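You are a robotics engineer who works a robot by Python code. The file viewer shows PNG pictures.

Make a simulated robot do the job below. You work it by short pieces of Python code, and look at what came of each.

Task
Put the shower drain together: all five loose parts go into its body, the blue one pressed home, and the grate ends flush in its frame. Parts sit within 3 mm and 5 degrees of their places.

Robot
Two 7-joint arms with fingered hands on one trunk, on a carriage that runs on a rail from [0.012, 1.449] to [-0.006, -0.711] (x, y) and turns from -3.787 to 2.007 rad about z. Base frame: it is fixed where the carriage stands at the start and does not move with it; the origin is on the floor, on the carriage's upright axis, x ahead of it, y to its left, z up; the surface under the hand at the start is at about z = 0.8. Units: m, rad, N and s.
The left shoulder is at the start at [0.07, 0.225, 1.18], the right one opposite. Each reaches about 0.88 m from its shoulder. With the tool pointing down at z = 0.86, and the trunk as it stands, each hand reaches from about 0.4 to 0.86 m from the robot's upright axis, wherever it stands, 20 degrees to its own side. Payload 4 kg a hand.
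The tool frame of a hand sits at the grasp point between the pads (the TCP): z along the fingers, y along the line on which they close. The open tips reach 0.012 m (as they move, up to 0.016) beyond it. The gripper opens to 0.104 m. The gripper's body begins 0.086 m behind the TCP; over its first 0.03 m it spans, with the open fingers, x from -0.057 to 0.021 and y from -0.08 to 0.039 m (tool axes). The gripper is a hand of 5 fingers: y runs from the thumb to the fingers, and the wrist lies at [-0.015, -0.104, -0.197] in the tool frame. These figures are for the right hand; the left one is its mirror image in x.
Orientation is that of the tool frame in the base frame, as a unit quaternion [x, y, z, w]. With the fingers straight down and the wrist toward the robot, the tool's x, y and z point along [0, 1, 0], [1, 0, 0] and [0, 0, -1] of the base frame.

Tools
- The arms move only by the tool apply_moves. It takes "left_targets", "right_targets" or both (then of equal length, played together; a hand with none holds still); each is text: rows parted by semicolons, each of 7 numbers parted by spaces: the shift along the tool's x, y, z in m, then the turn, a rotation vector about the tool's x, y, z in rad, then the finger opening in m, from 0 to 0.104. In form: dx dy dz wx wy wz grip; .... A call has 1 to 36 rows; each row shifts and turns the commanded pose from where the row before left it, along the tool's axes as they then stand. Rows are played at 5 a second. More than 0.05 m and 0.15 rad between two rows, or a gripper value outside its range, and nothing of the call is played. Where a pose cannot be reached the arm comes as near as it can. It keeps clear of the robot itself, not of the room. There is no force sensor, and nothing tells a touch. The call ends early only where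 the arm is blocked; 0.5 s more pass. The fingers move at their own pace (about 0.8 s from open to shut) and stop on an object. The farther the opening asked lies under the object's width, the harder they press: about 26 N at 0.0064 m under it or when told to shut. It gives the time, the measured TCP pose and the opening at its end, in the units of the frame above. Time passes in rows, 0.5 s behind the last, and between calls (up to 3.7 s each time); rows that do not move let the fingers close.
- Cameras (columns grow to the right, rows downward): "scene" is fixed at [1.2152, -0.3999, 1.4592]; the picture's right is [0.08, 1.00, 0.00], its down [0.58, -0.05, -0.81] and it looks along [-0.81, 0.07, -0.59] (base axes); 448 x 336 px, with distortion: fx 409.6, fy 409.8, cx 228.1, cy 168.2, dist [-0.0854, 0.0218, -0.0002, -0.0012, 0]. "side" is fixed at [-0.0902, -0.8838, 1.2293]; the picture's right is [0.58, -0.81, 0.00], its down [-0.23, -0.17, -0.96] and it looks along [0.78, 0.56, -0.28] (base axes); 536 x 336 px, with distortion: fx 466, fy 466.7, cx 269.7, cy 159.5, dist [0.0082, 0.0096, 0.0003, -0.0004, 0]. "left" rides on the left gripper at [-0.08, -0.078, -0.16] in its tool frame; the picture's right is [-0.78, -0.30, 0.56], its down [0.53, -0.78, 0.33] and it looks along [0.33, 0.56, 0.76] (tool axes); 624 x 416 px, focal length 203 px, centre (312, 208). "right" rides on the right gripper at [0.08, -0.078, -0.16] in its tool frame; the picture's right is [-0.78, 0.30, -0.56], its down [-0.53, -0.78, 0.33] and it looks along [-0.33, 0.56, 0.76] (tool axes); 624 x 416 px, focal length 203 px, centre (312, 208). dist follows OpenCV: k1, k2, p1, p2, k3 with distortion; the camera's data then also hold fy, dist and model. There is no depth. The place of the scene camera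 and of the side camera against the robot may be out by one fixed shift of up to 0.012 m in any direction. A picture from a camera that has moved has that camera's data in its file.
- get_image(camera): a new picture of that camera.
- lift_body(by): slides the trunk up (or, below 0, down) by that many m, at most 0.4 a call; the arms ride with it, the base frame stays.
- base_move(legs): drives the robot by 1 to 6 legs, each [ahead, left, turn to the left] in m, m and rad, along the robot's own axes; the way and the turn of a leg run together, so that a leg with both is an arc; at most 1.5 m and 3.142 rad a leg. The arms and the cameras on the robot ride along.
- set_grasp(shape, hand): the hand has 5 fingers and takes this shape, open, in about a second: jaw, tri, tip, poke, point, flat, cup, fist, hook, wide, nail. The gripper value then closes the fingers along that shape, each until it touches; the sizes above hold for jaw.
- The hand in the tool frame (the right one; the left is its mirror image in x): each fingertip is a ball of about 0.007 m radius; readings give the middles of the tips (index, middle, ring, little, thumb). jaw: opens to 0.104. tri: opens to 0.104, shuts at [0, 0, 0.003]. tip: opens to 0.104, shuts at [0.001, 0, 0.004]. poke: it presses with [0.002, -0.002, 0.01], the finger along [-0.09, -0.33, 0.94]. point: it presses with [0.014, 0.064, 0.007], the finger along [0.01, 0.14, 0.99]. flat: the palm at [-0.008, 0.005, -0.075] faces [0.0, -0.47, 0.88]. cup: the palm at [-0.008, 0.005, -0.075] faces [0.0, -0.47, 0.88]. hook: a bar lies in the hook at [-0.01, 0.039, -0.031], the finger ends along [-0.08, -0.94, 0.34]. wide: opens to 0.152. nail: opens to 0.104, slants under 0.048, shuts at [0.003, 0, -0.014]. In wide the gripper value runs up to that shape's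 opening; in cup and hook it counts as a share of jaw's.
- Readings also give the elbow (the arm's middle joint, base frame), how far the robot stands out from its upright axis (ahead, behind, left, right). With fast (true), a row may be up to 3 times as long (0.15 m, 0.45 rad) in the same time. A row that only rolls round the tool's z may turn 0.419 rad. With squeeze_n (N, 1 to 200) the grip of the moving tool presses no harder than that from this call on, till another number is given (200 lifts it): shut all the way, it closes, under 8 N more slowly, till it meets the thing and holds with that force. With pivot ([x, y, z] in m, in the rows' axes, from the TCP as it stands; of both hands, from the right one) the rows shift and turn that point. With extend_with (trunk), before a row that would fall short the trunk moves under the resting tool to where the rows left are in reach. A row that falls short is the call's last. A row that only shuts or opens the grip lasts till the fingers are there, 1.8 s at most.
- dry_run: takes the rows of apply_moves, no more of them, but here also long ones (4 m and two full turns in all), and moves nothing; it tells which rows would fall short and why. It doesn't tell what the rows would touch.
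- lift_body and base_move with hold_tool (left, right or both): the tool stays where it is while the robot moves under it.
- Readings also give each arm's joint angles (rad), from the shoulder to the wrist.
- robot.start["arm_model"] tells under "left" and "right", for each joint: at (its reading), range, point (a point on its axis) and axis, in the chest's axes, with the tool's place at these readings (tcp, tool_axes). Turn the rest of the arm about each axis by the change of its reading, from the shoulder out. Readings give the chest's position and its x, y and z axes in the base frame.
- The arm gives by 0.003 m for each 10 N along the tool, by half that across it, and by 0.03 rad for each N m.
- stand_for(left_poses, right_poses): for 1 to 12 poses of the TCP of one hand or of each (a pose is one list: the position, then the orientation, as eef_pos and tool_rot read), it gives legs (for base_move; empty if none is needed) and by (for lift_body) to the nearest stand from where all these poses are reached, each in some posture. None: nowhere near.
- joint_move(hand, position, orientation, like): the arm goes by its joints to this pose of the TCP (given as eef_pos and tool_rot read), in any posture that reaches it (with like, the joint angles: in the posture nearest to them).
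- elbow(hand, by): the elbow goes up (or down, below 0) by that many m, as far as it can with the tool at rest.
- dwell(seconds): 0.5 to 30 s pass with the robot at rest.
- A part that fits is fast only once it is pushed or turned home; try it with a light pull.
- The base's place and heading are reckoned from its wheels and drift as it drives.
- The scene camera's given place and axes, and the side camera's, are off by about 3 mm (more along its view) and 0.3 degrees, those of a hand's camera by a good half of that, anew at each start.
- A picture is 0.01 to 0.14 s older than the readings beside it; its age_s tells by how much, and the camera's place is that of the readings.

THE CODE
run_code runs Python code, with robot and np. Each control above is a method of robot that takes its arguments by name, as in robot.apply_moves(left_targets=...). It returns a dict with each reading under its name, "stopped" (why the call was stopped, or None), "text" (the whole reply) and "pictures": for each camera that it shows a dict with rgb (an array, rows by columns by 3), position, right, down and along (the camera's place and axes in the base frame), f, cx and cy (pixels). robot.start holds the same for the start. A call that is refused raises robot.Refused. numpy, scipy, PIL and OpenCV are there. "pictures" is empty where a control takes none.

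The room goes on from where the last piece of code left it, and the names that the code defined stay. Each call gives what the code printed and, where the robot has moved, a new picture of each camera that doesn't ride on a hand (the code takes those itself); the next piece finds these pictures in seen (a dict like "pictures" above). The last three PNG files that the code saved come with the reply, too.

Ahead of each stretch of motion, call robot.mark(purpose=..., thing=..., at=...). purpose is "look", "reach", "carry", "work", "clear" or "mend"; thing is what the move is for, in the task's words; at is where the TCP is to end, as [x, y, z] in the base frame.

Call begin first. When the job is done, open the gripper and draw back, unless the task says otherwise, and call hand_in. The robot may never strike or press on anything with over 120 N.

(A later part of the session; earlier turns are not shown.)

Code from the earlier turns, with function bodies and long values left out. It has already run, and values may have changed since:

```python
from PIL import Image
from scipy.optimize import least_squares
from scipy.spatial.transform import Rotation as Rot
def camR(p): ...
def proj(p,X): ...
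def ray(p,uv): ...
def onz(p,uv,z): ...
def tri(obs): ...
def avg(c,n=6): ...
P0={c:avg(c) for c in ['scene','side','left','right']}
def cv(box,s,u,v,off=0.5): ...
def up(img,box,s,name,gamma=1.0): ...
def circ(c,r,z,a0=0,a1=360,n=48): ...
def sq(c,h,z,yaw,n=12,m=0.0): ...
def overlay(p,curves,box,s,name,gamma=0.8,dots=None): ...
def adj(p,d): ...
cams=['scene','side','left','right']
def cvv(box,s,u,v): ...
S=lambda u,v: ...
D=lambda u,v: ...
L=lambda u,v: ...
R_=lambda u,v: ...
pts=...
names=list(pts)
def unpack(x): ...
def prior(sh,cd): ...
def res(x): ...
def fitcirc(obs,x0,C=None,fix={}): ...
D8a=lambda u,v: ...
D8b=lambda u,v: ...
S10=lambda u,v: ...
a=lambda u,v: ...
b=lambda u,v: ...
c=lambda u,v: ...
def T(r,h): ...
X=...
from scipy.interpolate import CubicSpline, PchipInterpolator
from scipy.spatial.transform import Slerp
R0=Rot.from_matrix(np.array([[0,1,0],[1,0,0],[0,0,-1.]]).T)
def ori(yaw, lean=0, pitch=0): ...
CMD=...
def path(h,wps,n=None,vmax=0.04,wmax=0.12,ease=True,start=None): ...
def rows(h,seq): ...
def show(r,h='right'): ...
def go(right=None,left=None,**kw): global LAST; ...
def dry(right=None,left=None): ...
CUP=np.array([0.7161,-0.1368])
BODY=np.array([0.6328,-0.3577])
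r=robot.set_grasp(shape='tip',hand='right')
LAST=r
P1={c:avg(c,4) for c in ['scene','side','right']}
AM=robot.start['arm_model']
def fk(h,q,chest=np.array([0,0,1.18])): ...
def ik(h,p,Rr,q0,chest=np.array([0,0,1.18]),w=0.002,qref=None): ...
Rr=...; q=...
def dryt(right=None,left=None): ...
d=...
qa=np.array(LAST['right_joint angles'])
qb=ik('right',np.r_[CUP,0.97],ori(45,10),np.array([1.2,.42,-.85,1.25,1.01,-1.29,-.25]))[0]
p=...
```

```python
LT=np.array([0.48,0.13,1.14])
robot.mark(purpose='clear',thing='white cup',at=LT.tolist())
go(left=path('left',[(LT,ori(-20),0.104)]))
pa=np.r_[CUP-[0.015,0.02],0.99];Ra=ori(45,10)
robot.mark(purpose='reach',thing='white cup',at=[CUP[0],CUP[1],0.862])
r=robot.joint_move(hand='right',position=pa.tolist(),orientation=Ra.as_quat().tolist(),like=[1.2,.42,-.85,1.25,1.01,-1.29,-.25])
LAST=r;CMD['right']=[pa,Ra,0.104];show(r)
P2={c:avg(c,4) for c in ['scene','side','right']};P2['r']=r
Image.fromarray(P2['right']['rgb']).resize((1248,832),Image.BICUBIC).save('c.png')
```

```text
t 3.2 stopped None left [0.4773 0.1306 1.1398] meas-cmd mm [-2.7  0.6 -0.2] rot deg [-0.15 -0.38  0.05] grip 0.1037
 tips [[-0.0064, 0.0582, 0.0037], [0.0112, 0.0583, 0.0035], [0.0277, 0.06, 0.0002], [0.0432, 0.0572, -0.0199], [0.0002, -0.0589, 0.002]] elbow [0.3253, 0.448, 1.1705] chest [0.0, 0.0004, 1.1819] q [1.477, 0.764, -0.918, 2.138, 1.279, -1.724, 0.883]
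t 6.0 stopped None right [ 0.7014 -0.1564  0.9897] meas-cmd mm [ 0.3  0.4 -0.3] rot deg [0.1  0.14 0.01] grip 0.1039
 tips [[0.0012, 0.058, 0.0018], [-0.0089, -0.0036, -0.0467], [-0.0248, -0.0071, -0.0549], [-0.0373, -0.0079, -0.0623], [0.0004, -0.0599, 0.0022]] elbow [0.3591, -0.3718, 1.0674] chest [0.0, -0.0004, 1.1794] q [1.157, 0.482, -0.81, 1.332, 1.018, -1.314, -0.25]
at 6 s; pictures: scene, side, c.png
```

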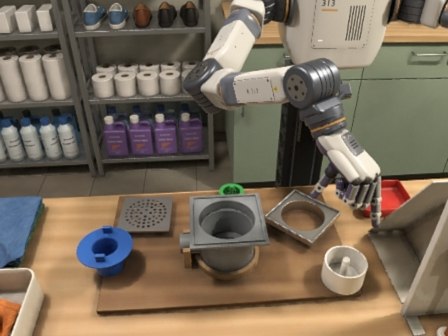

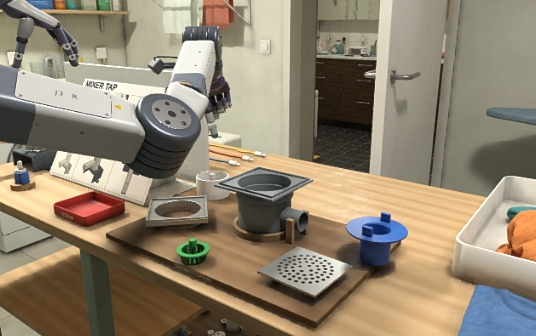

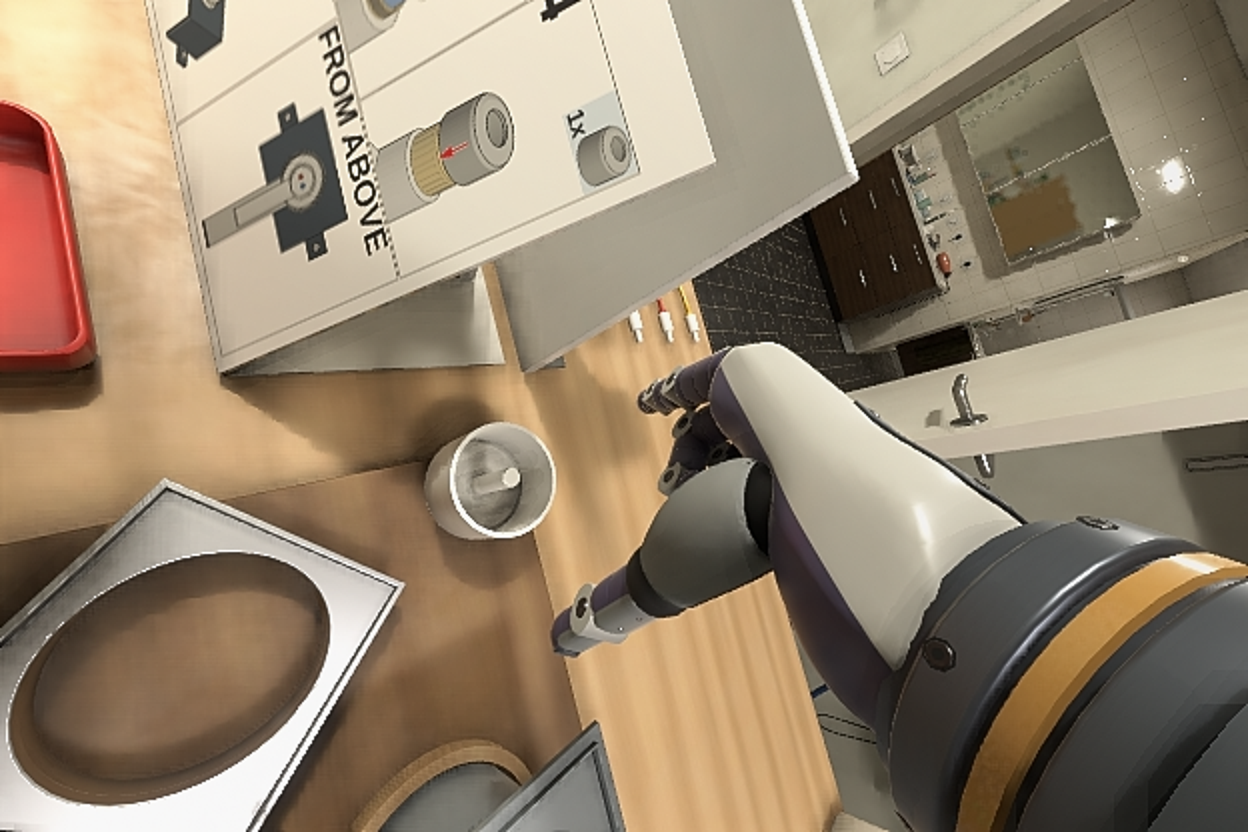

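```python
FR=np.array([0.5560,-0.1815]);
fy=np.arctan2(*(X[names.index('frame far')]-X[names.index('frame near')])[[1,0]])
fy2=np.arctan2(*(X[names.index('frame left')]-X[names.index('frame right')])[[1,0]])
print(np.degrees([fy,fy2]))
FYAW=(fy+fy2-np.pi/2)/2+np.pi/4
print(np.degrees(FYAW))
p=P2['right']
cur=[circ(CUP,.041,.8641),circ(CUP,.006,.8694),circ(CUP,.041,.814),sq(FR,.062,.8443,FYAW),circ(FR,.0494,.8408),sq(BODY,.0718,.9167,np.radians(-0.3))]
overlay(p,cur,(0,190,340,416),4,'a.png')
overlay(p,cur,(200,195,300,285),12,'b.png')
pr,Rr=T(r,'right')
print(Rr.inv().apply(p['position']-pr),Rr.inv().apply(np.array([p['right'],p['down'],p['along']])))
pr0,Rr0=T(robot.start,'right');q=P0['right']
print(Rr0.inv().apply(q['position']-pr0),Rr0.inv().apply(np.array([q['right'],q['down'],q['along']])))
```

```text
Traceback (most recent call last):
  File "code13", line 3, in <module>
    fy=np.arctan2(*(X[names.index('frame far')]-X[names.index('frame near')])[[1,0]])
                    ~^^^^^^^^^^^^^^^^^^^^^^^^^^
IndexError: index 6 is out of bounds for axis 0 with size 3
at 6 s; pictures: none, as the robot has not moved
```

```python
FYAW=np.radians(44.3)
p=P2['right']
cur=[circ(CUP,.041,.8641),circ(CUP,.006,.8694),circ(CUP,.041,.814),sq(FR,.062,.8443,FYAW),circ(FR,.0494,.8408),sq(BODY,.0718,.9167,np.radians(-0.3))]
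overlay(p,cur,(0,190,340,416),4,'a.png')
overlay(p,cur,(200,195,300,285),12,'b.png')
pr,Rr=T(P2['r'],'right')
print(Rr.inv().apply(p['position']-pr),Rr.inv().apply(np.array([p['right'],p['down'],p['along']])))
pr0,Rr0=T(robot.start,'right');q=P0['right']
print(Rr0.inv().apply(q['position']-pr0),Rr0.inv().apply(np.array([q['right'],q['down'],q['along']])))
```

```text
[ 0.0791 -0.0791 -0.1592] [[-0.7753  0.2964 -0.5578]
 [-0.5354 -0.7769  0.3315]
 [-0.3351  0.5555  0.7611]]
[ 0.0814 -0.078  -0.159 ] [[-0.7774  0.2955 -0.5554]
 [-0.5326 -0.7789  0.3312]
 [-0.3347  0.5532  0.7628]]
at 6 s; pictures: a.png, b.png
```

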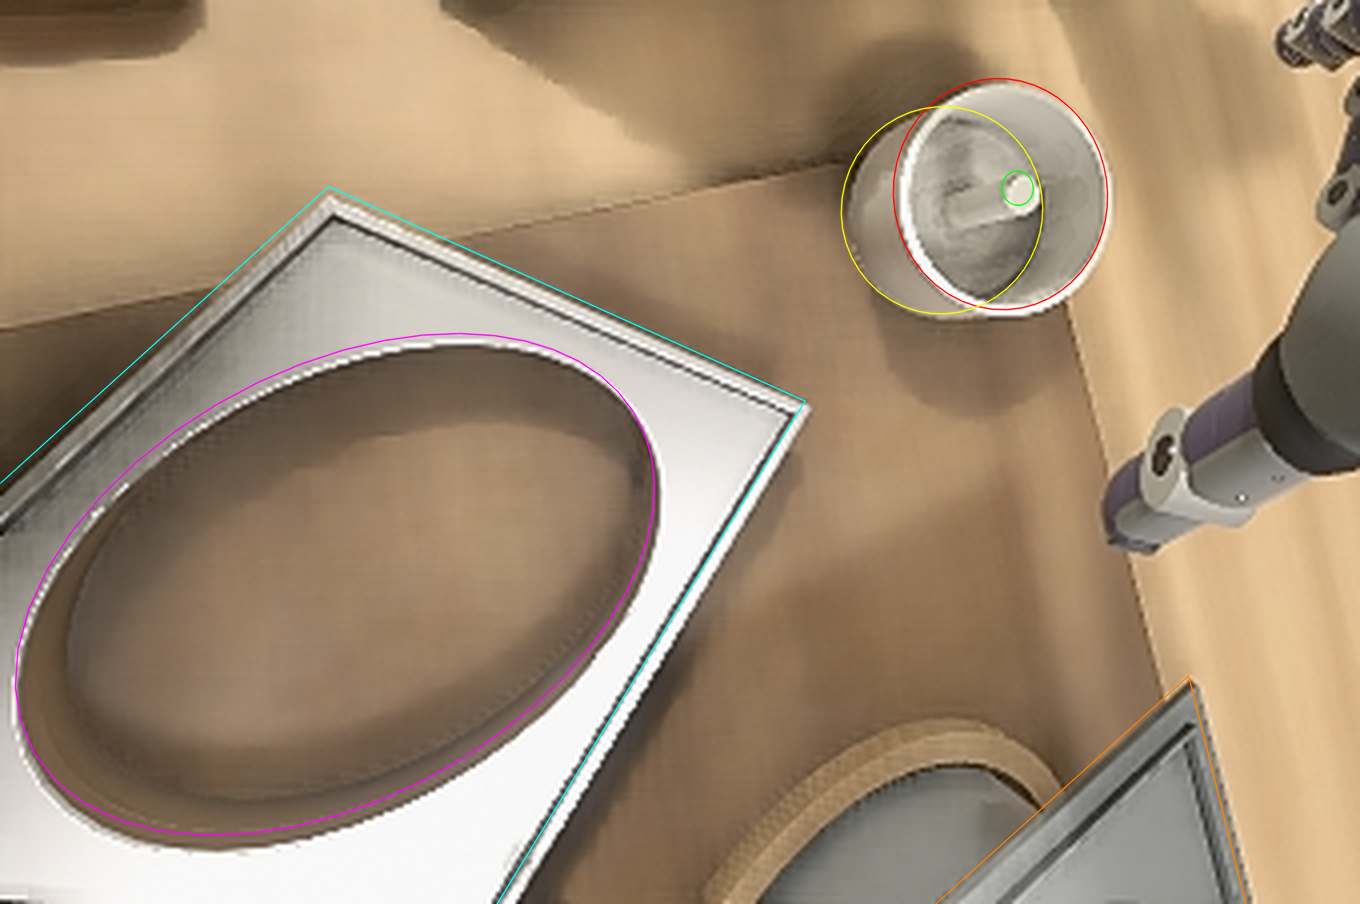

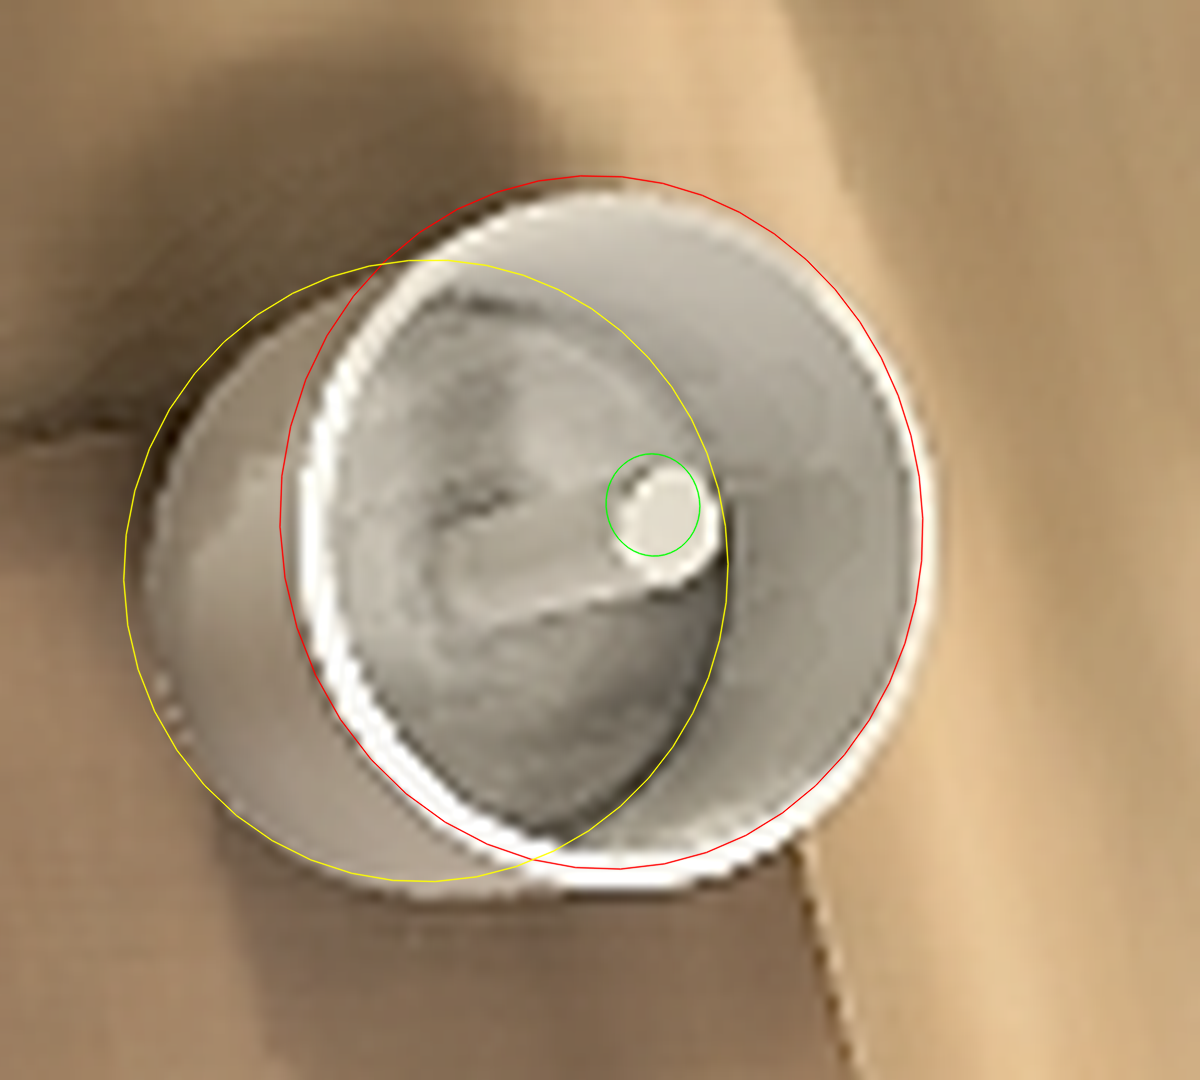

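```python
# general bundle adjustment
VIEWS={'scene':('scene',P0['scene']),'side':('side',P0['side']),'left':('left',P0['left']),'right':('right',P0['right']),'r2':('right',P2['right'])}
def mount(p,d):
    Rm=camR(p);q=dict(p);q['position']=p['position']+d[:3]@Rm
    R2=Rot.from_rotvec(d[3:6]).as_matrix().T@Rm
    q['right'],q['down'],q['along']=R2;return q
PAR={'bx':.6328,'by':-.3577,'bz':.9167,'bh':.0718,'byaw':-0.005,'br':.0547,
     'fx':.556,'fy':-.1815,'fz':.8443,'fh':.062,'fyaw':FYAW,'fr':.0494,'fz2':.8408,
     'gx':.512,'gy':-.533,'gz':.8335,'gh':.058,'gyaw':-0.06,
     'cx':.7161,'cy':-.1368,'cz':.8641,'cr':.041,'cpz':.8694,
     'ux':.6467,'uy':-.5976,'uz':.874,'ur':.0545,'ur2':.025,
     'nx':.451,'ny':-.3312,'nz':.834,'nr':.03,'nr2':.0205,'npz':.854}
def corner(P,o,i):
    k=np.array([[1,1],[-1,1],[-1,-1],[1,-1]])[i]*P[o+'h'];c,s=np.cos(P[o+'yaw']),np.sin(P[o+'yaw'])
    return np.array([P[o+'x']+c*k[0]-s*k[1],P[o+'y']+s*k[0]+c*k[1],P[o+'z']])
PT={'body far-left':lambda P:corner(P,'b',0),'body near-left':lambda P:corner(P,'b',1),'body near-right':lambda P:corner(P,'b',2),'body far-right':lambda P:corner(P,'b',3),
'frame left':lambda P:corner(P,'f',0),'frame near':lambda P:corner(P,'f',1),'frame right':lambda P:corner(P,'f',2),'frame far':lambda P:corner(P,'f',3),
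'grate fl':lambda P:corner(P,'g',0),'grate nl':lambda P:corner(P,'g',1),'grate nr':lambda P:corner(P,'g',2),'grate fr':lambda P:corner(P,'g',3),
'cup post':lambda P:np.array([P['cx'],P['cy'],P['cpz']]),'green post':lambda P:np.array([P['nx'],P['ny'],P['npz']])}
CI={'bore':('bx','by','bz','br'),'fhole':('fx','fy','fz2','fr'),'cup':('cx','cy','cz','cr'),'blue':('ux','uy','uz','ur'),'bluehole':('ux','uy','uz','ur2'),'green':('nx','ny','nz','nr'),'greenhole':('nx','ny','nz','nr2')}
OBS={k:list(v) for k,v in pts.items() if not k.startswith('tab')}
A=lambda u,v:('r2',cvv((0,190),4,u,v));B=lambda u,v:('r2',cvv((200,195),12,u,v));H=lambda u,v:('r2',np.array([u,v])/2)
OBS['frame left'].append(A(331,192));OBS['frame far'].append(A(809,404));OBS['body far-left'].append(A(1193,679));OBS['cup post'].append(B(668,520))
a=lambda u,v:('side',cvv((0,0),5,u,v));b=lambda u,v:('scene',cvv((300,0),4,u,v));c=lambda u,v:('right',cvv((0,0),6,u,v))
OBS['card foot']=[a(722,1030),b(277,930),c(455,737),H(222,373)];OBS['card top']=[a(915,452),b(530,728),H(715,163)]
COBS={'bore':[L(712,385),L(1050,196),L(1335,380),L(1020,567),R_(681,440),R_(770,364),R_(918,490),R_(825,576),D8b(825,180),D8b(1040,108),D8b(1250,178),D8b(1040,247),S(557,240),S(668,163),S(780,235),S(668,315)],
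'cup':[L(67,600),L(165,511),L(262,610),L(165,697),R_(339,105),R_(420,55),R_(548,150),R_(480,199),S(1057,400),S(1135,343),S(1231,415),S(1150,473),D8b(488,130),D8b(620,88),D8b(755,125),D8b(620,168),B(300,535),B(610,192),B(939,540),B(630,891)],
'blue':[D8a(805,212),D8a(1020,130),D8a(1303,258),D8a(1090,338),S10(65,680),S10(440,420),S10(632,570),S10(280,828),R_(1078,715),R_(1145,639),R_(1236,745),R_(1170,819)],
'bluehole':[D8a(1050,185),D8a(1167,238),D8a(1060,277),S10(220,640),S10(385,530),S10(480,600),R_(1125,720),R_(1155,686),R_(1196,735),R_(1165,769)],
'green':[D8b(333,725),D8b(500,650),D8b(600,700),D8b(450,780),R_(394,825),R_(490,744),R_(566,810),R_(470,887),S(638,122),S(735,122),L(1250,1060),L(1370,982),L(1370,1208)],
'greenhole':[D8b(374,718),D8b(555,703),D8b(460,752),R_(421,820),R_(485,767),R_(539,812),R_(475,863),L(1315,1075)],
'fhole':[L(361,905),L(505,785),L(717,975),L(580,1097),R_(135,425),R_(285,324),R_(441,430),R_(300,533),D8b(160,405),D8b(527,380),D8b(330,462),S(884,220),S(965,165),S(1058,228),S(975,285),A(460,346),A(661,500),A(220,851),A(17,690)]}
def curvedist(q,uvs):
    d=np.linalg.norm(q[None]-uvs[:,None],axis=2);i=np.minimum(d.argmin(1),len(q)-2)
    t=q[i+1]-q[i];t/=np.linalg.norm(t,axis=1,keepdims=True);e=uvs-q[i]
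    return t[:,0]*e[:,1]-t[:,1]*e[:,0]
FREE={};XC=np.zeros(27)
def BA(verbose=True,vn=(0.0004,0.08)):
    global PAR,CAL,VC,XC
    hv=[v for v in VIEWS if VIEWS[v][0] in('left','right')]
    fr=[k for k in OBS if k not in PT]
    for k in fr:
        if k not in FREE:FREE[k]=tri([(VIEWS[v][1],uv) for v,uv in OBS[k]])[0]
    pk=list(PAR)
    x0=np.r_[XC,np.zeros(6*len(hv)),[PAR[k] for k in pk],np.ravel([FREE[k] for k in fr])]
    def un(x):
        sh=x[:3];cd={c:x[3+6*i:9+6*i] for i,c in enumerate(cams)};vd={v:x[27+6*i:33+6*i] for i,v in enumerate(hv)}
        n=27+6*len(hv);Pm=dict(zip(pk,x[n:n+len(pk)]));F=dict(zip(fr,x[n+len(pk):].reshape(-1,3)))
        C={}
        for v,(c,p) in VIEWS.items():
            q=mount(p,cd[c]+(vd[v] if v in vd else 0))
            if c in('scene','side'):q['position']=q['position']+sh
            C[v]=q
        return sh,cd,vd,Pm,F,C
    def f(x):
        sh,cd,vd,Pm,F,C=un(x);r=[prior(sh,cd)]
        for v in vd:r+=[vd[v][:3]/vn[0],vd[v][3:]/np.radians(vn[1])]
        for k,o in OBS.items():
            Xk=PT[k](Pm) if k in PT else F[k]
            for v,uv in o:r.append((proj(C[v],Xk)[0]-uv)/0.4)
        for k,o in COBS.items():
            x_,y_,z_,r_=[Pm[j] for j in CI[k]];cc=circ((x_,y_),r_,z_,n=361)
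            for v in sorted(set(v for v,_ in o)):
                r.append(curvedist(proj(C[v],cc),np.array([uv for w,uv in o if w==v]))/0.4)
        return np.concatenate(r)
    s=least_squares(f,x0,loss='soft_l1',x_scale=0.001,max_nfev=25)
    sh,cd,vd,PAR,F,VC=un(s.x);FREE.update(F);XC=s.x[:27];CAL=(sh,cd)
    if verbose:
        print('rms',np.sqrt(np.mean(s.fun**2)),'shift',sh);[print(c,cd[c][:3]*1000,np.degrees(cd[c][3:])) for c in cams]
        [print(v,vd[v][:3]*1000,np.degrees(vd[v][3:])) for v in vd]
        print({k:round(float(v),4) for k,v in PAR.items()})
def cal(p,c):
    q=mount(p,CAL[1][c])
    if c in('scene','side'):q['position']=q['position']+CAL[0]
    return q
BA()
```

```text
rms 0.8790150305154127 shift [ 0.001  -0.0063  0.0028]
scene [-0.5944 -0.8644  0.8709] [-0.0495  0.1149 -0.0735]
side [ 1.1153 -0.5277  0.8837] [-0.0235 -0.0765 -0.0029]
left [ 0.0228 -1.0881 -0.2469] [ 0.0053 -0.0191  0.0675]
right [-0.6856 -1.0781  0.362 ] [-0.0011  0.0604  0.028 ]
left [ 0.0019 -0.0734 -0.0206] [ 0.0018 -0.0064  0.0212]
right [ 0.0706  0.0298 -0.011 ] [-0.0191 -0.0002  0.0107]
r2 [-0.1275 -0.1049  0.0409] [ 0.0187  0.0195 -0.0013]
{'bx': 0.6332, 'by': -0.3576, 'bz': 0.9183, 'bh': 0.0717, 'byaw': -0.0052, 'br': 0.0545, 'fx': 0.5569, 'fy': -0.182, 'fz': 0.8467, 'fh': 0.0618, 'fyaw': 0.7774, 'fr': 0.0492, 'fz2': 0.8439, 'gx': 0.5125, 'gy': -0.5323, 'gz': 0.8351, 'gh': 0.0577, 'gyaw': -0.0592, 'cx': 0.7162, 'cy': -0.1375, 'cz': 0.8665, 'cr': 0.0409, 'cpz': 0.8717, 'ux': 0.6471, 'uy': -0.5971, 'uz': 0.8751, 'ur': 0.0544, 'ur2': 0.0249, 'nx': 0.4517, 'ny': -0.331, 'nz': 0.8365, 'nr': 0.03, 'nr2': 0.0203, 'npz': 0.8558}
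at 6 s; pictures: none, as the robot has not moved
```

```python
CUP=np.array([PAR['cx'],PAR['cy']]);BODY=np.array([PAR['bx'],PAR['by']])
Rc=ori(45,10)
TIP=np.array([0.001,0,0.003])
def tcp_for(pt,Rr,off=TIP):return np.array(pt)-Rr.apply(off)
robot.mark(purpose='reach',thing='white cup',at=tcp_for(np.r_[CUP,0.8635],Rc).tolist())
r=go(right=path('right',[(tcp_for(np.r_[CUP-[0.003,0.004],0.93],Rc),Rc,0.04),(tcp_for(np.r_[CUP,0.885],Rc),Rc,0.032)],vmax=0.025))
def snap(cs=('scene','side','right'),n=4):
    Pn={c:avg(c,n) for c in cs};Pn['r']=LAST;Pn['cmd']=list(CMD['right']);return Pn
P3=snap()
def ball(c,r=0.007,p=None):
    v=c-p['position'];v/=np.linalg.norm(v);e1=np.cross(v,[0.3,0.2,1]);e1/=np.linalg.norm(e1);e2=np.cross(v,e1)
    a=np.linspace(0,2*np.pi,24)[:,None];return c+r*(np.cos(a)*e1+np.sin(a)*e2)
def tips(Pn,usecmd=True):
    p,Rr=(Pn['cmd'][0],Pn['cmd'][1]) if usecmd else T(Pn['r'],'right')
    return p+Rr.apply(Pn['r']['right_fingertips'])
for c,box,s,nm in [('right',(220,170,400,320),7,'a.png'),('scene',(290,170,400,300),8,'b.png'),('side',(170,110,270,210),10,'c.png')]:
    q=cal(P3[c],c);tp=tips(P3)
    overlay(q,[circ(CUP,PAR['cr'],PAR['cz']),circ(CUP,.006,PAR['cpz']),ball(tp[0],p=q),ball(tp[4],p=q)],box,s,nm)
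```

```text
t 7.7 stopped None right [ 0.715  -0.1354  0.8872] meas-cmd mm [-1.6  2.4 -0.9] rot deg [0.06 0.04 0.01] grip 0.0296
 tips [[0.0009, 0.016, 0.0028], [-0.0094, -0.0039, -0.0477], [-0.0244, -0.0072, -0.0572], [-0.0366, -0.008, -0.0634], [0.0009, -0.0192, 0.0019]] elbow [0.3504, -0.3437, 1.0273] chest [0.0002, -0.0002, 1.1794] q [1.033, 0.405, -0.852, 1.201, 0.937, -1.124, -0.305]
at 8 s; pictures: scene, side, a.png, b.png, c.png
```

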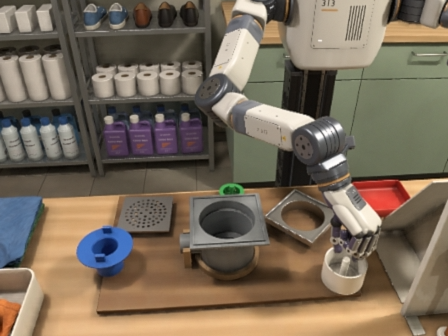

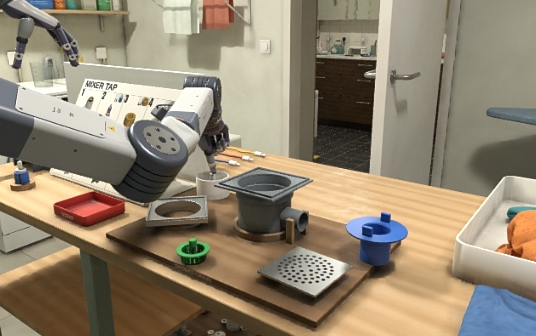

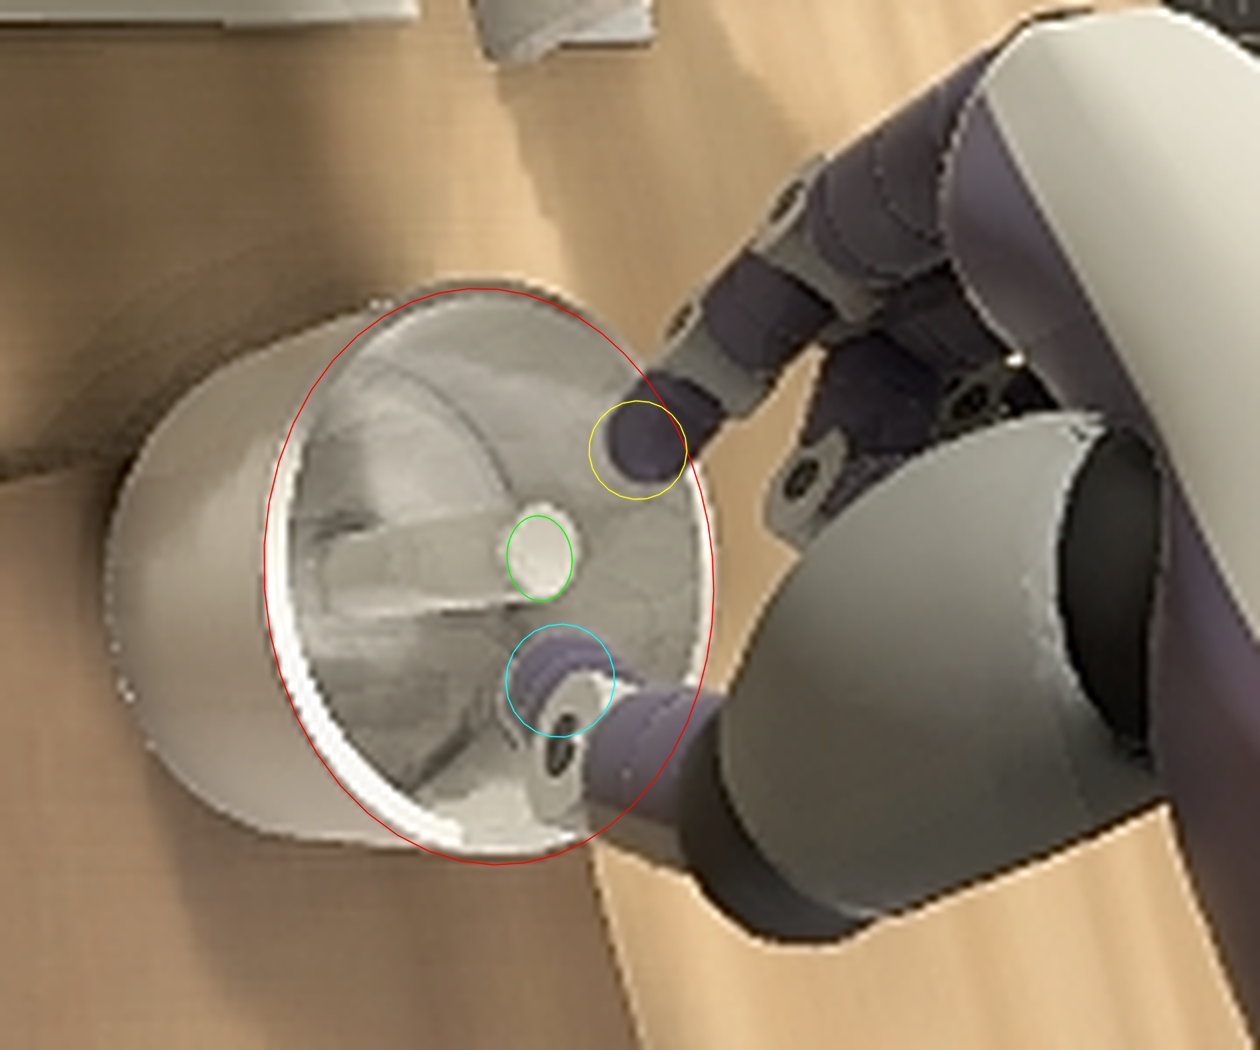

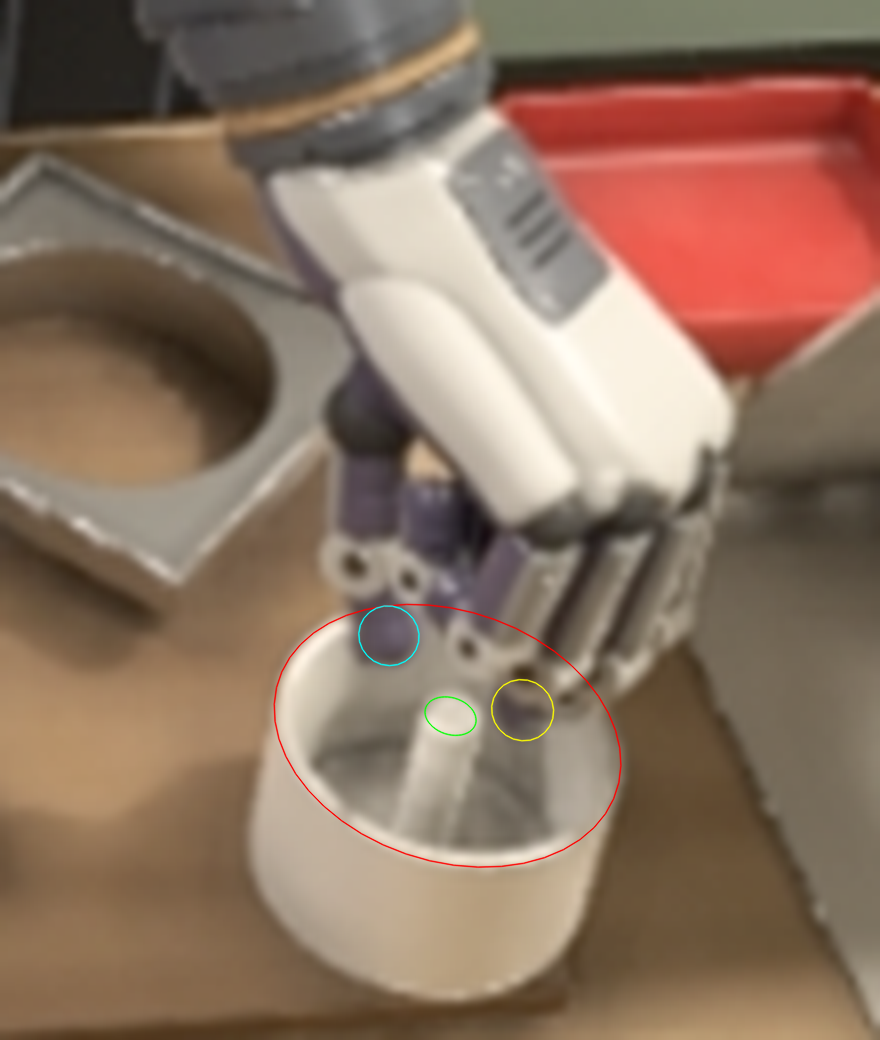

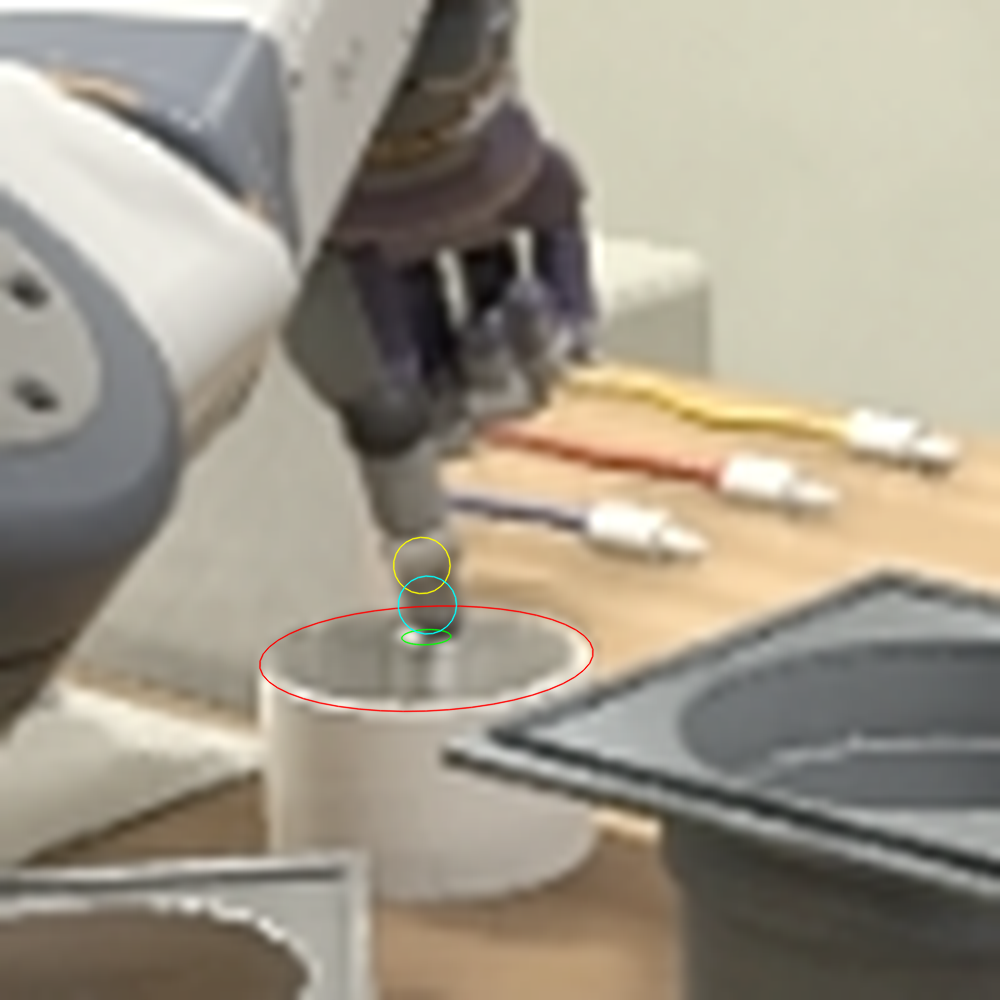

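```python
g=robot.get_image(camera='right');print(g['text']);print(g.keys())
Mrot=np.array([[-0.7763,0.2960,-0.5566],[-0.534,-0.7779,0.3314],[-0.3349,0.5543,0.762]]);U,_,Vt=np.linalg.svd(Mrot);Mrot=U@Vt
Mpos=np.array([0.08,-0.078,-0.16])
def tcp_from_cam(p):
    Rt=Rot.from_matrix(camR(p).T@Mrot);return p['position']-Rt.apply(Mpos),Rt
for nm,p,cmd,rr in [('0',P0['right'],None,robot.start),('1',P1['right'],None,robot.start),('2',P2['right'],(pa,Ra),P2['r']),('3',P3['right'],P3['cmd'],P3['r']),('3b',g['pictures']['right'],P3['cmd'],P3['r'])]:
    pp,Rt=tcp_from_cam(p);pr,Rr=T(rr,'right');pf,Rf,_=fk('right',np.array(rr['right_joint angles']),np.array(rr['chest position']))
    print(nm,'cam',pp,'read',pr,'fk',pf,'cmd',cmd and cmd[0],np.degrees((Rt*Rr.inv()).as_rotvec()), cmd and np.degrees((Rt*cmd[1].inv()).as_rotvec()))
```

```text
taken
dict_keys(['stopped', 'text', 'taken', 'pictures'])
0 cam [ 0.4327 -0.45    1.1855] read [ 0.4329 -0.4515  1.1866] fk [ 0.4317 -0.4495  1.1866] cmd None [ 0.0654  0.0523 -0.0738] None
1 cam [ 0.4326 -0.45    1.1856] read [ 0.4329 -0.4515  1.1866] fk [ 0.4317 -0.4495  1.1866] cmd None [ 0.0628  0.0368 -0.0894] None
2 cam [ 0.7016 -0.1578  0.9892] read [ 0.7014 -0.1564  0.9897] fk [ 0.7015 -0.1577  0.9895] cmd [ 0.7011 -0.1568  0.99  ] [-0.0167 -0.079   0.0802] [0.0834 0.0637 0.0857]
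3 cam [ 0.7159 -0.1358  0.8896] read [ 0.715  -0.1354  0.8872] fk [ 0.7161 -0.1369  0.8878] cmd [ 0.7166 -0.1378  0.8881] [ 0.0192 -0.0177  0.1103] [0.0757 0.0195 0.1197]
3b cam [ 0.7159 -0.1358  0.8896] read [ 0.715  -0.1354  0.8872] fk [ 0.7161 -0.1369  0.8878] cmd [ 0.7166 -0.1378  0.8881] [ 0.0192 -0.0177  0.1103] [0.0757 0.0195 0.1197]
at 8 s; pictures: none, as the robot has not moved
```

```python
def best(Pn):
    rr=Pn['r'];e=[tcp_from_cam(Pn['right']),T(rr,'right'),fk('right',np.array(rr['right_joint angles']),np.array(rr['chest position']))[:2]]
    if Pn.get('cmd'):e+= [tuple(Pn['cmd'][:2])]
    return np.mean([x[0] for x in e],0),Rot.concatenate([x[1] for x in e]).mean()
def hcam(Pn):
    p,Rr=best(Pn);q=dict(Pn['right']);q['position']=p+Rr.apply(Mpos);q['right'],q['down'],q['along']=Rr.apply(Mrot);return q
def tips(Pn):
    p,Rr=best(Pn);return p+Rr.apply(Pn['r']['right_fingertips'])
P0['r']=robot.start;P2['cmd']=[pa,Ra,0.104]
VIEWS['right']=('right',hcam(P0));VIEWS['r2']=('right',hcam(P2));VIEWS['r3']=('right',hcam(P3))
E=lambda u,v:('r3',cvv((220,170),7,u,v))
COBS['cup']+=[E(264,560),E(480,279),E(719,570),E(500,857),E(340,780),E(620,340)]
OBS['cup post'].append(E(540,549))
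BA(vn=(0.0005,0.06))
q=VC['r3'];tp=tips(P3);CUP=np.array([PAR['cx'],PAR['cy']])
print(best(P3)[0],tp[0],tp[4],(tp[0]+tp[4])/2)
overlay(q,[circ(CUP,PAR['cr'],PAR['cz']),circ(CUP,.007,PAR['cpz']),ball(tp[0],p=q),ball(tp[4],p=q),circ(CUP,PAR['cr'],.816)],(220,170,400,320),7,'a.png');
```

```text
rms 0.8575863193921968 shift [ 0.0006 -0.0069  0.0031]
scene [-0.2436 -0.6448  0.4394] [-0.0585  0.1201 -0.0752]
side [ 1.069  -0.3088  0.2562] [-0.0396 -0.0986 -0.0126]
left [-0.0082 -0.761  -0.5002] [-0.0129 -0.0106  0.0792]
right [-0.7979 -0.6447  0.5225] [-0.0148  0.0179  0.0207]
left [-0.0011 -0.0894 -0.0626] [-0.0024 -0.002   0.0134]
right [0.0214 0.0341 0.02  ] [-0.0168 -0.004   0.016 ]
r2 [-0.2551 -0.0782  0.0219] [ 0.0115  0.0042 -0.0118]
r3 [ 0.1178 -0.0341  0.0227] [ 0.002   0.0032 -0.    ]
{'bx': 0.6328, 'by': -0.3577, 'bz': 0.9179, 'bh': 0.0718, 'byaw': -0.0049, 'br': 0.0546, 'fx': 0.5563, 'fy': -0.1819, 'fz': 0.8462, 'fh': 0.0619, 'fyaw': 0.7773, 'fr': 0.0493, 'fz2': 0.8434, 'gx': 0.512, 'gy': -0.5327, 'gz': 0.8347, 'gh': 0.0578, 'gyaw': -0.0588, 'cx': 0.7158, 'cy': -0.1374, 'cz': 0.8661, 'cr': 0.0409, 'cpz': 0.8711, 'ux': 0.6467, 'uy': -0.5975, 'uz': 0.8748, 'ur': 0.0545, 'ur2': 0.025, 'nx': 0.4511, 'ny': -0.3312, 'nz': 0.8361, 'nr': 0.03, 'nr2': 0.0204, 'npz': 0.8553}
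[ 0.7159 -0.1365  0.8882] [ 0.7269 -0.1249  0.8852] [ 0.7019 -0.1497  0.8861] [ 0.7144 -0.1373  0.8857]
at 8 s; pictures: a.png
```

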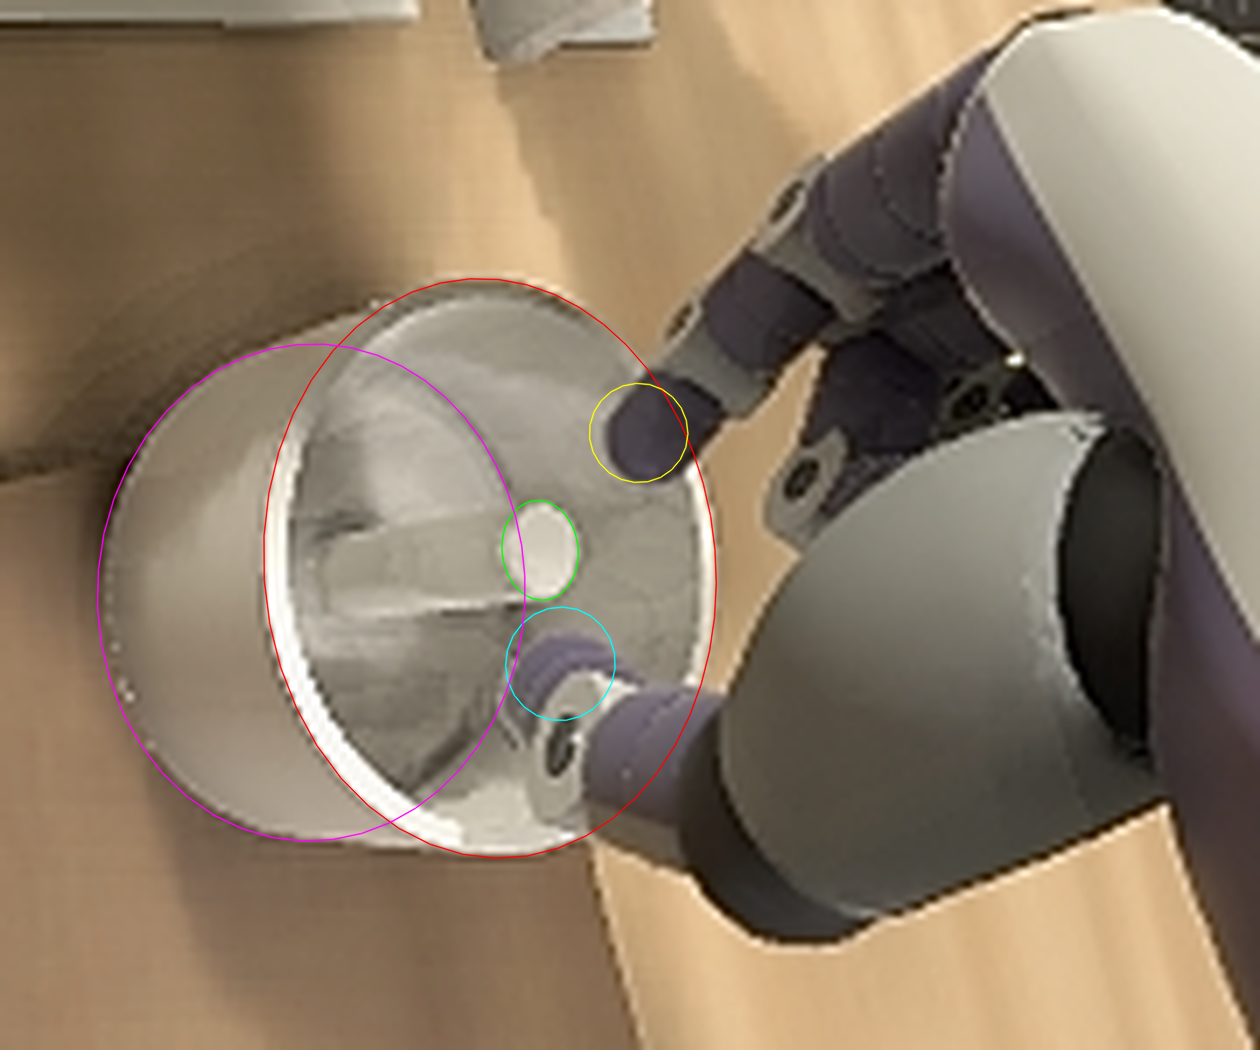

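```python
pg=CMD['right'][0]+[0,0,-0.0225]
seq=path('right',[(pg,Rc,0.030)],n=3)+[(pg,Rc,0.0)]
r=go(right=seq,squeeze_n=15)
P4=snap()
q=cal(hcam(P4),'right');tp=tips(P4);print(best(P4)[0],tp[0],tp[4])
overlay(q,[circ(CUP,PAR['cr'],PAR['cz']),circ(CUP,.007,PAR['cpz']),ball(tp[0],p=q),ball(tp[4],p=q),circ(CUP,PAR['cr'],.816)],(220,170,400,320),7,'a.png');
q=cal(P4['scene'],'scene')
overlay(q,[circ(CUP,PAR['cr'],PAR['cz']),circ(CUP,.007,PAR['cpz']),ball(tp[0],p=q),ball(tp[4],p=q)],(300,190,400,300),10,'b.png');
```

```text
t 10.4 stopped None right [ 0.7162 -0.1373  0.8664] meas-cmd mm [-0.4  0.5  0.8] rot deg [0.06 0.04 0.01] grip 0.0109
 tips [[0.0053, 0.0108, 0.004], [-0.0084, -0.004, -0.0519], [-0.0247, -0.0069, -0.0609], [-0.0362, -0.0078, -0.0661], [-0.0017, -0.0114, 0.0025]] elbow [0.346, -0.3447, 1.0195] chest [0.0001, -0.0001, 1.1794] q [1.004, 0.4, -0.857, 1.178, 0.929, -1.082, -0.321]
[ 0.7168 -0.1376  0.866 ] [ 0.7212 -0.1267  0.8611] [ 0.7103 -0.1471  0.8638]
at 10 s; pictures: scene, side, a.png, b.png
```

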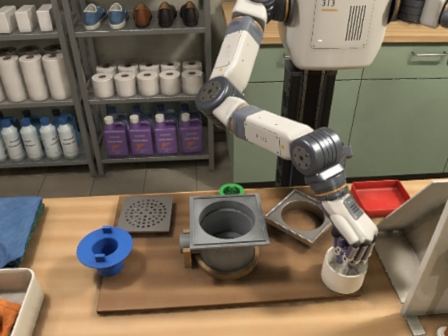

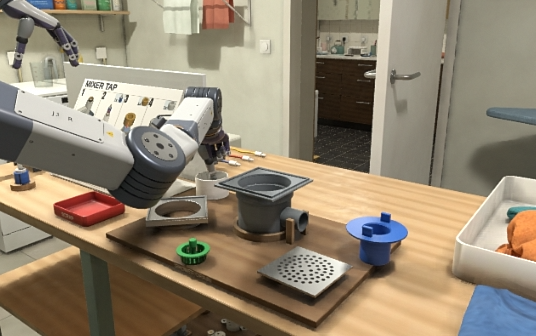

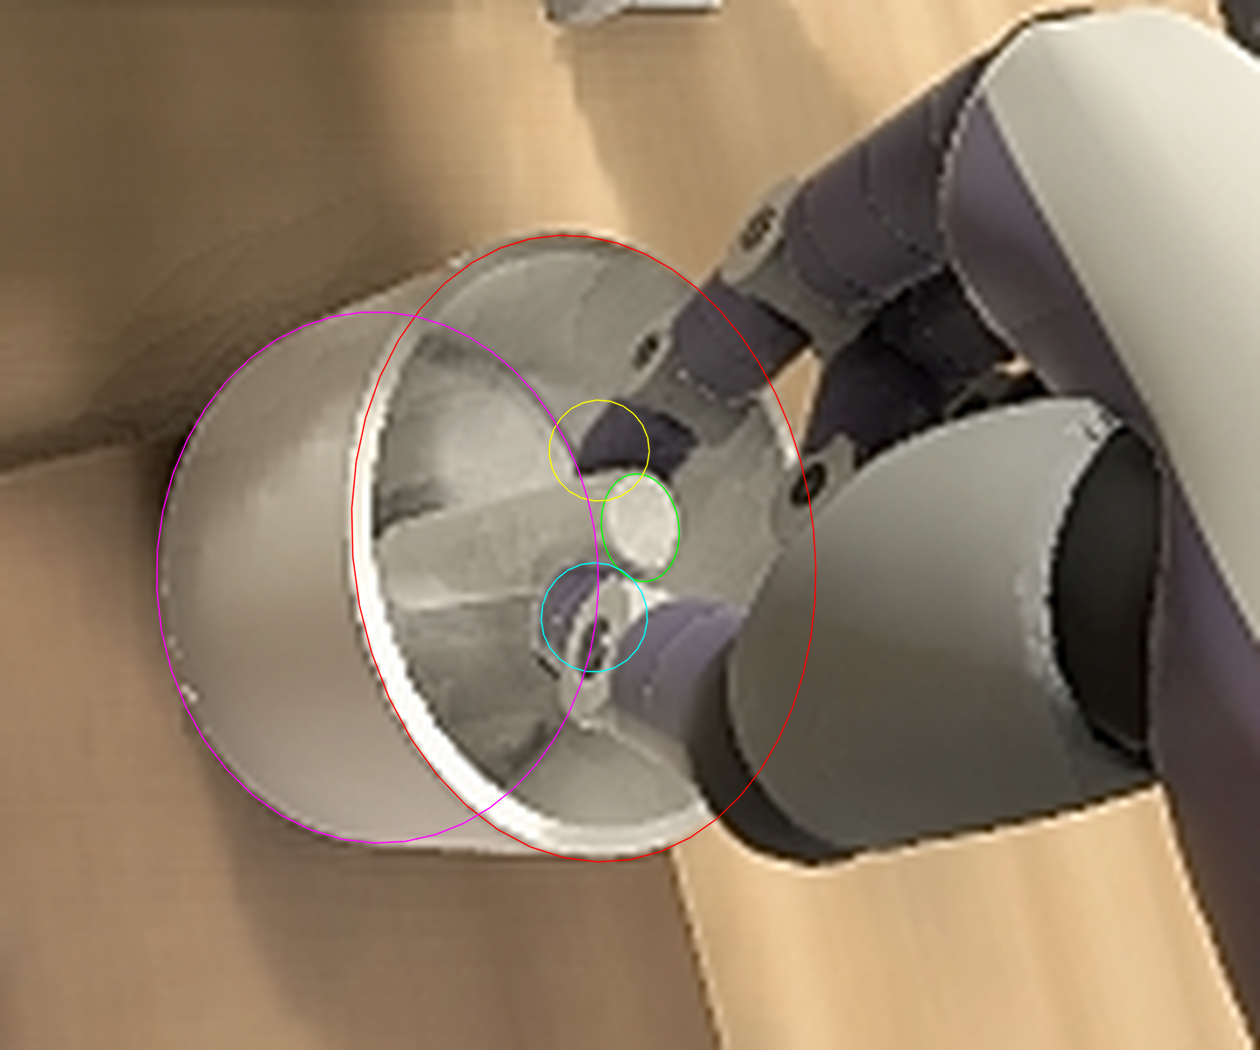

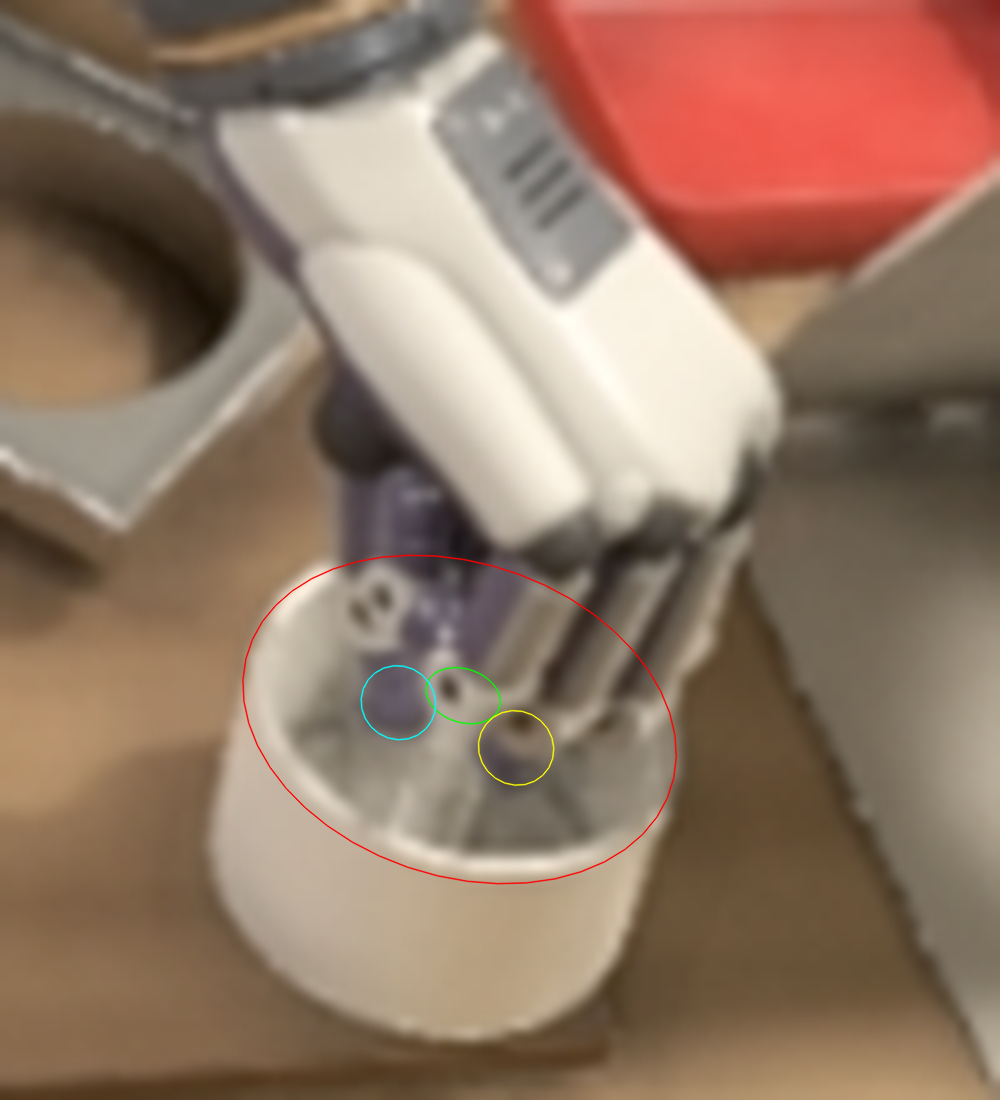

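```python
robot.mark(purpose='carry',thing='white cup',at=[BODY[0],BODY[1],0.872])
p1=pg+[0,0,0.02]
r=go(right=path('right',[(p1,Rc,0.0)],n=3),squeeze_n=9)
P5=snap()
q=cal(hcam(P5),'right');tp=tips(P5);print(best(P5)[0],tp[0],tp[4])
cur=[circ(CUP,PAR['cr'],PAR['cz']+.02),circ(CUP,.007,PAR['cpz']+.02),circ(CUP,PAR['cr'],.836)]
overlay(q,cur+[ball(tp[0],p=q),ball(tp[4],p=q)],(220,170,400,320),7,'a.png');
overlay(cal(P5['scene'],'scene'),cur,(300,190,400,300),8,'b.png');
overlay(cal(P5['side'],'side'),cur,(170,120,270,210),9,'c.png');
```

```text
t 11.5 stopped None right [ 0.716  -0.1376  0.8863] meas-cmd mm [-0.6  0.2  0.7] rot deg [-0.05  0.08  0.  ] grip 0.0117
 tips [[0.001, 0.0123, 0.0037], [-0.0088, -0.0028, -0.0555], [-0.0252, -0.0044, -0.0643], [-0.0367, -0.0059, -0.0686], [0.0021, -0.0119, 0.003]] elbow [0.3508, -0.3434, 1.0261] chest [0.0003, -0.0001, 1.1794] q [1.026, 0.405, -0.848, 1.199, 0.934, -1.121, -0.307]
[ 0.7163 -0.1375  0.8857] [ 0.7247 -0.1285  0.8818] [ 0.7068 -0.1448  0.8823]
at 11 s; pictures: scene, side, a.png, b.png, c.png
```

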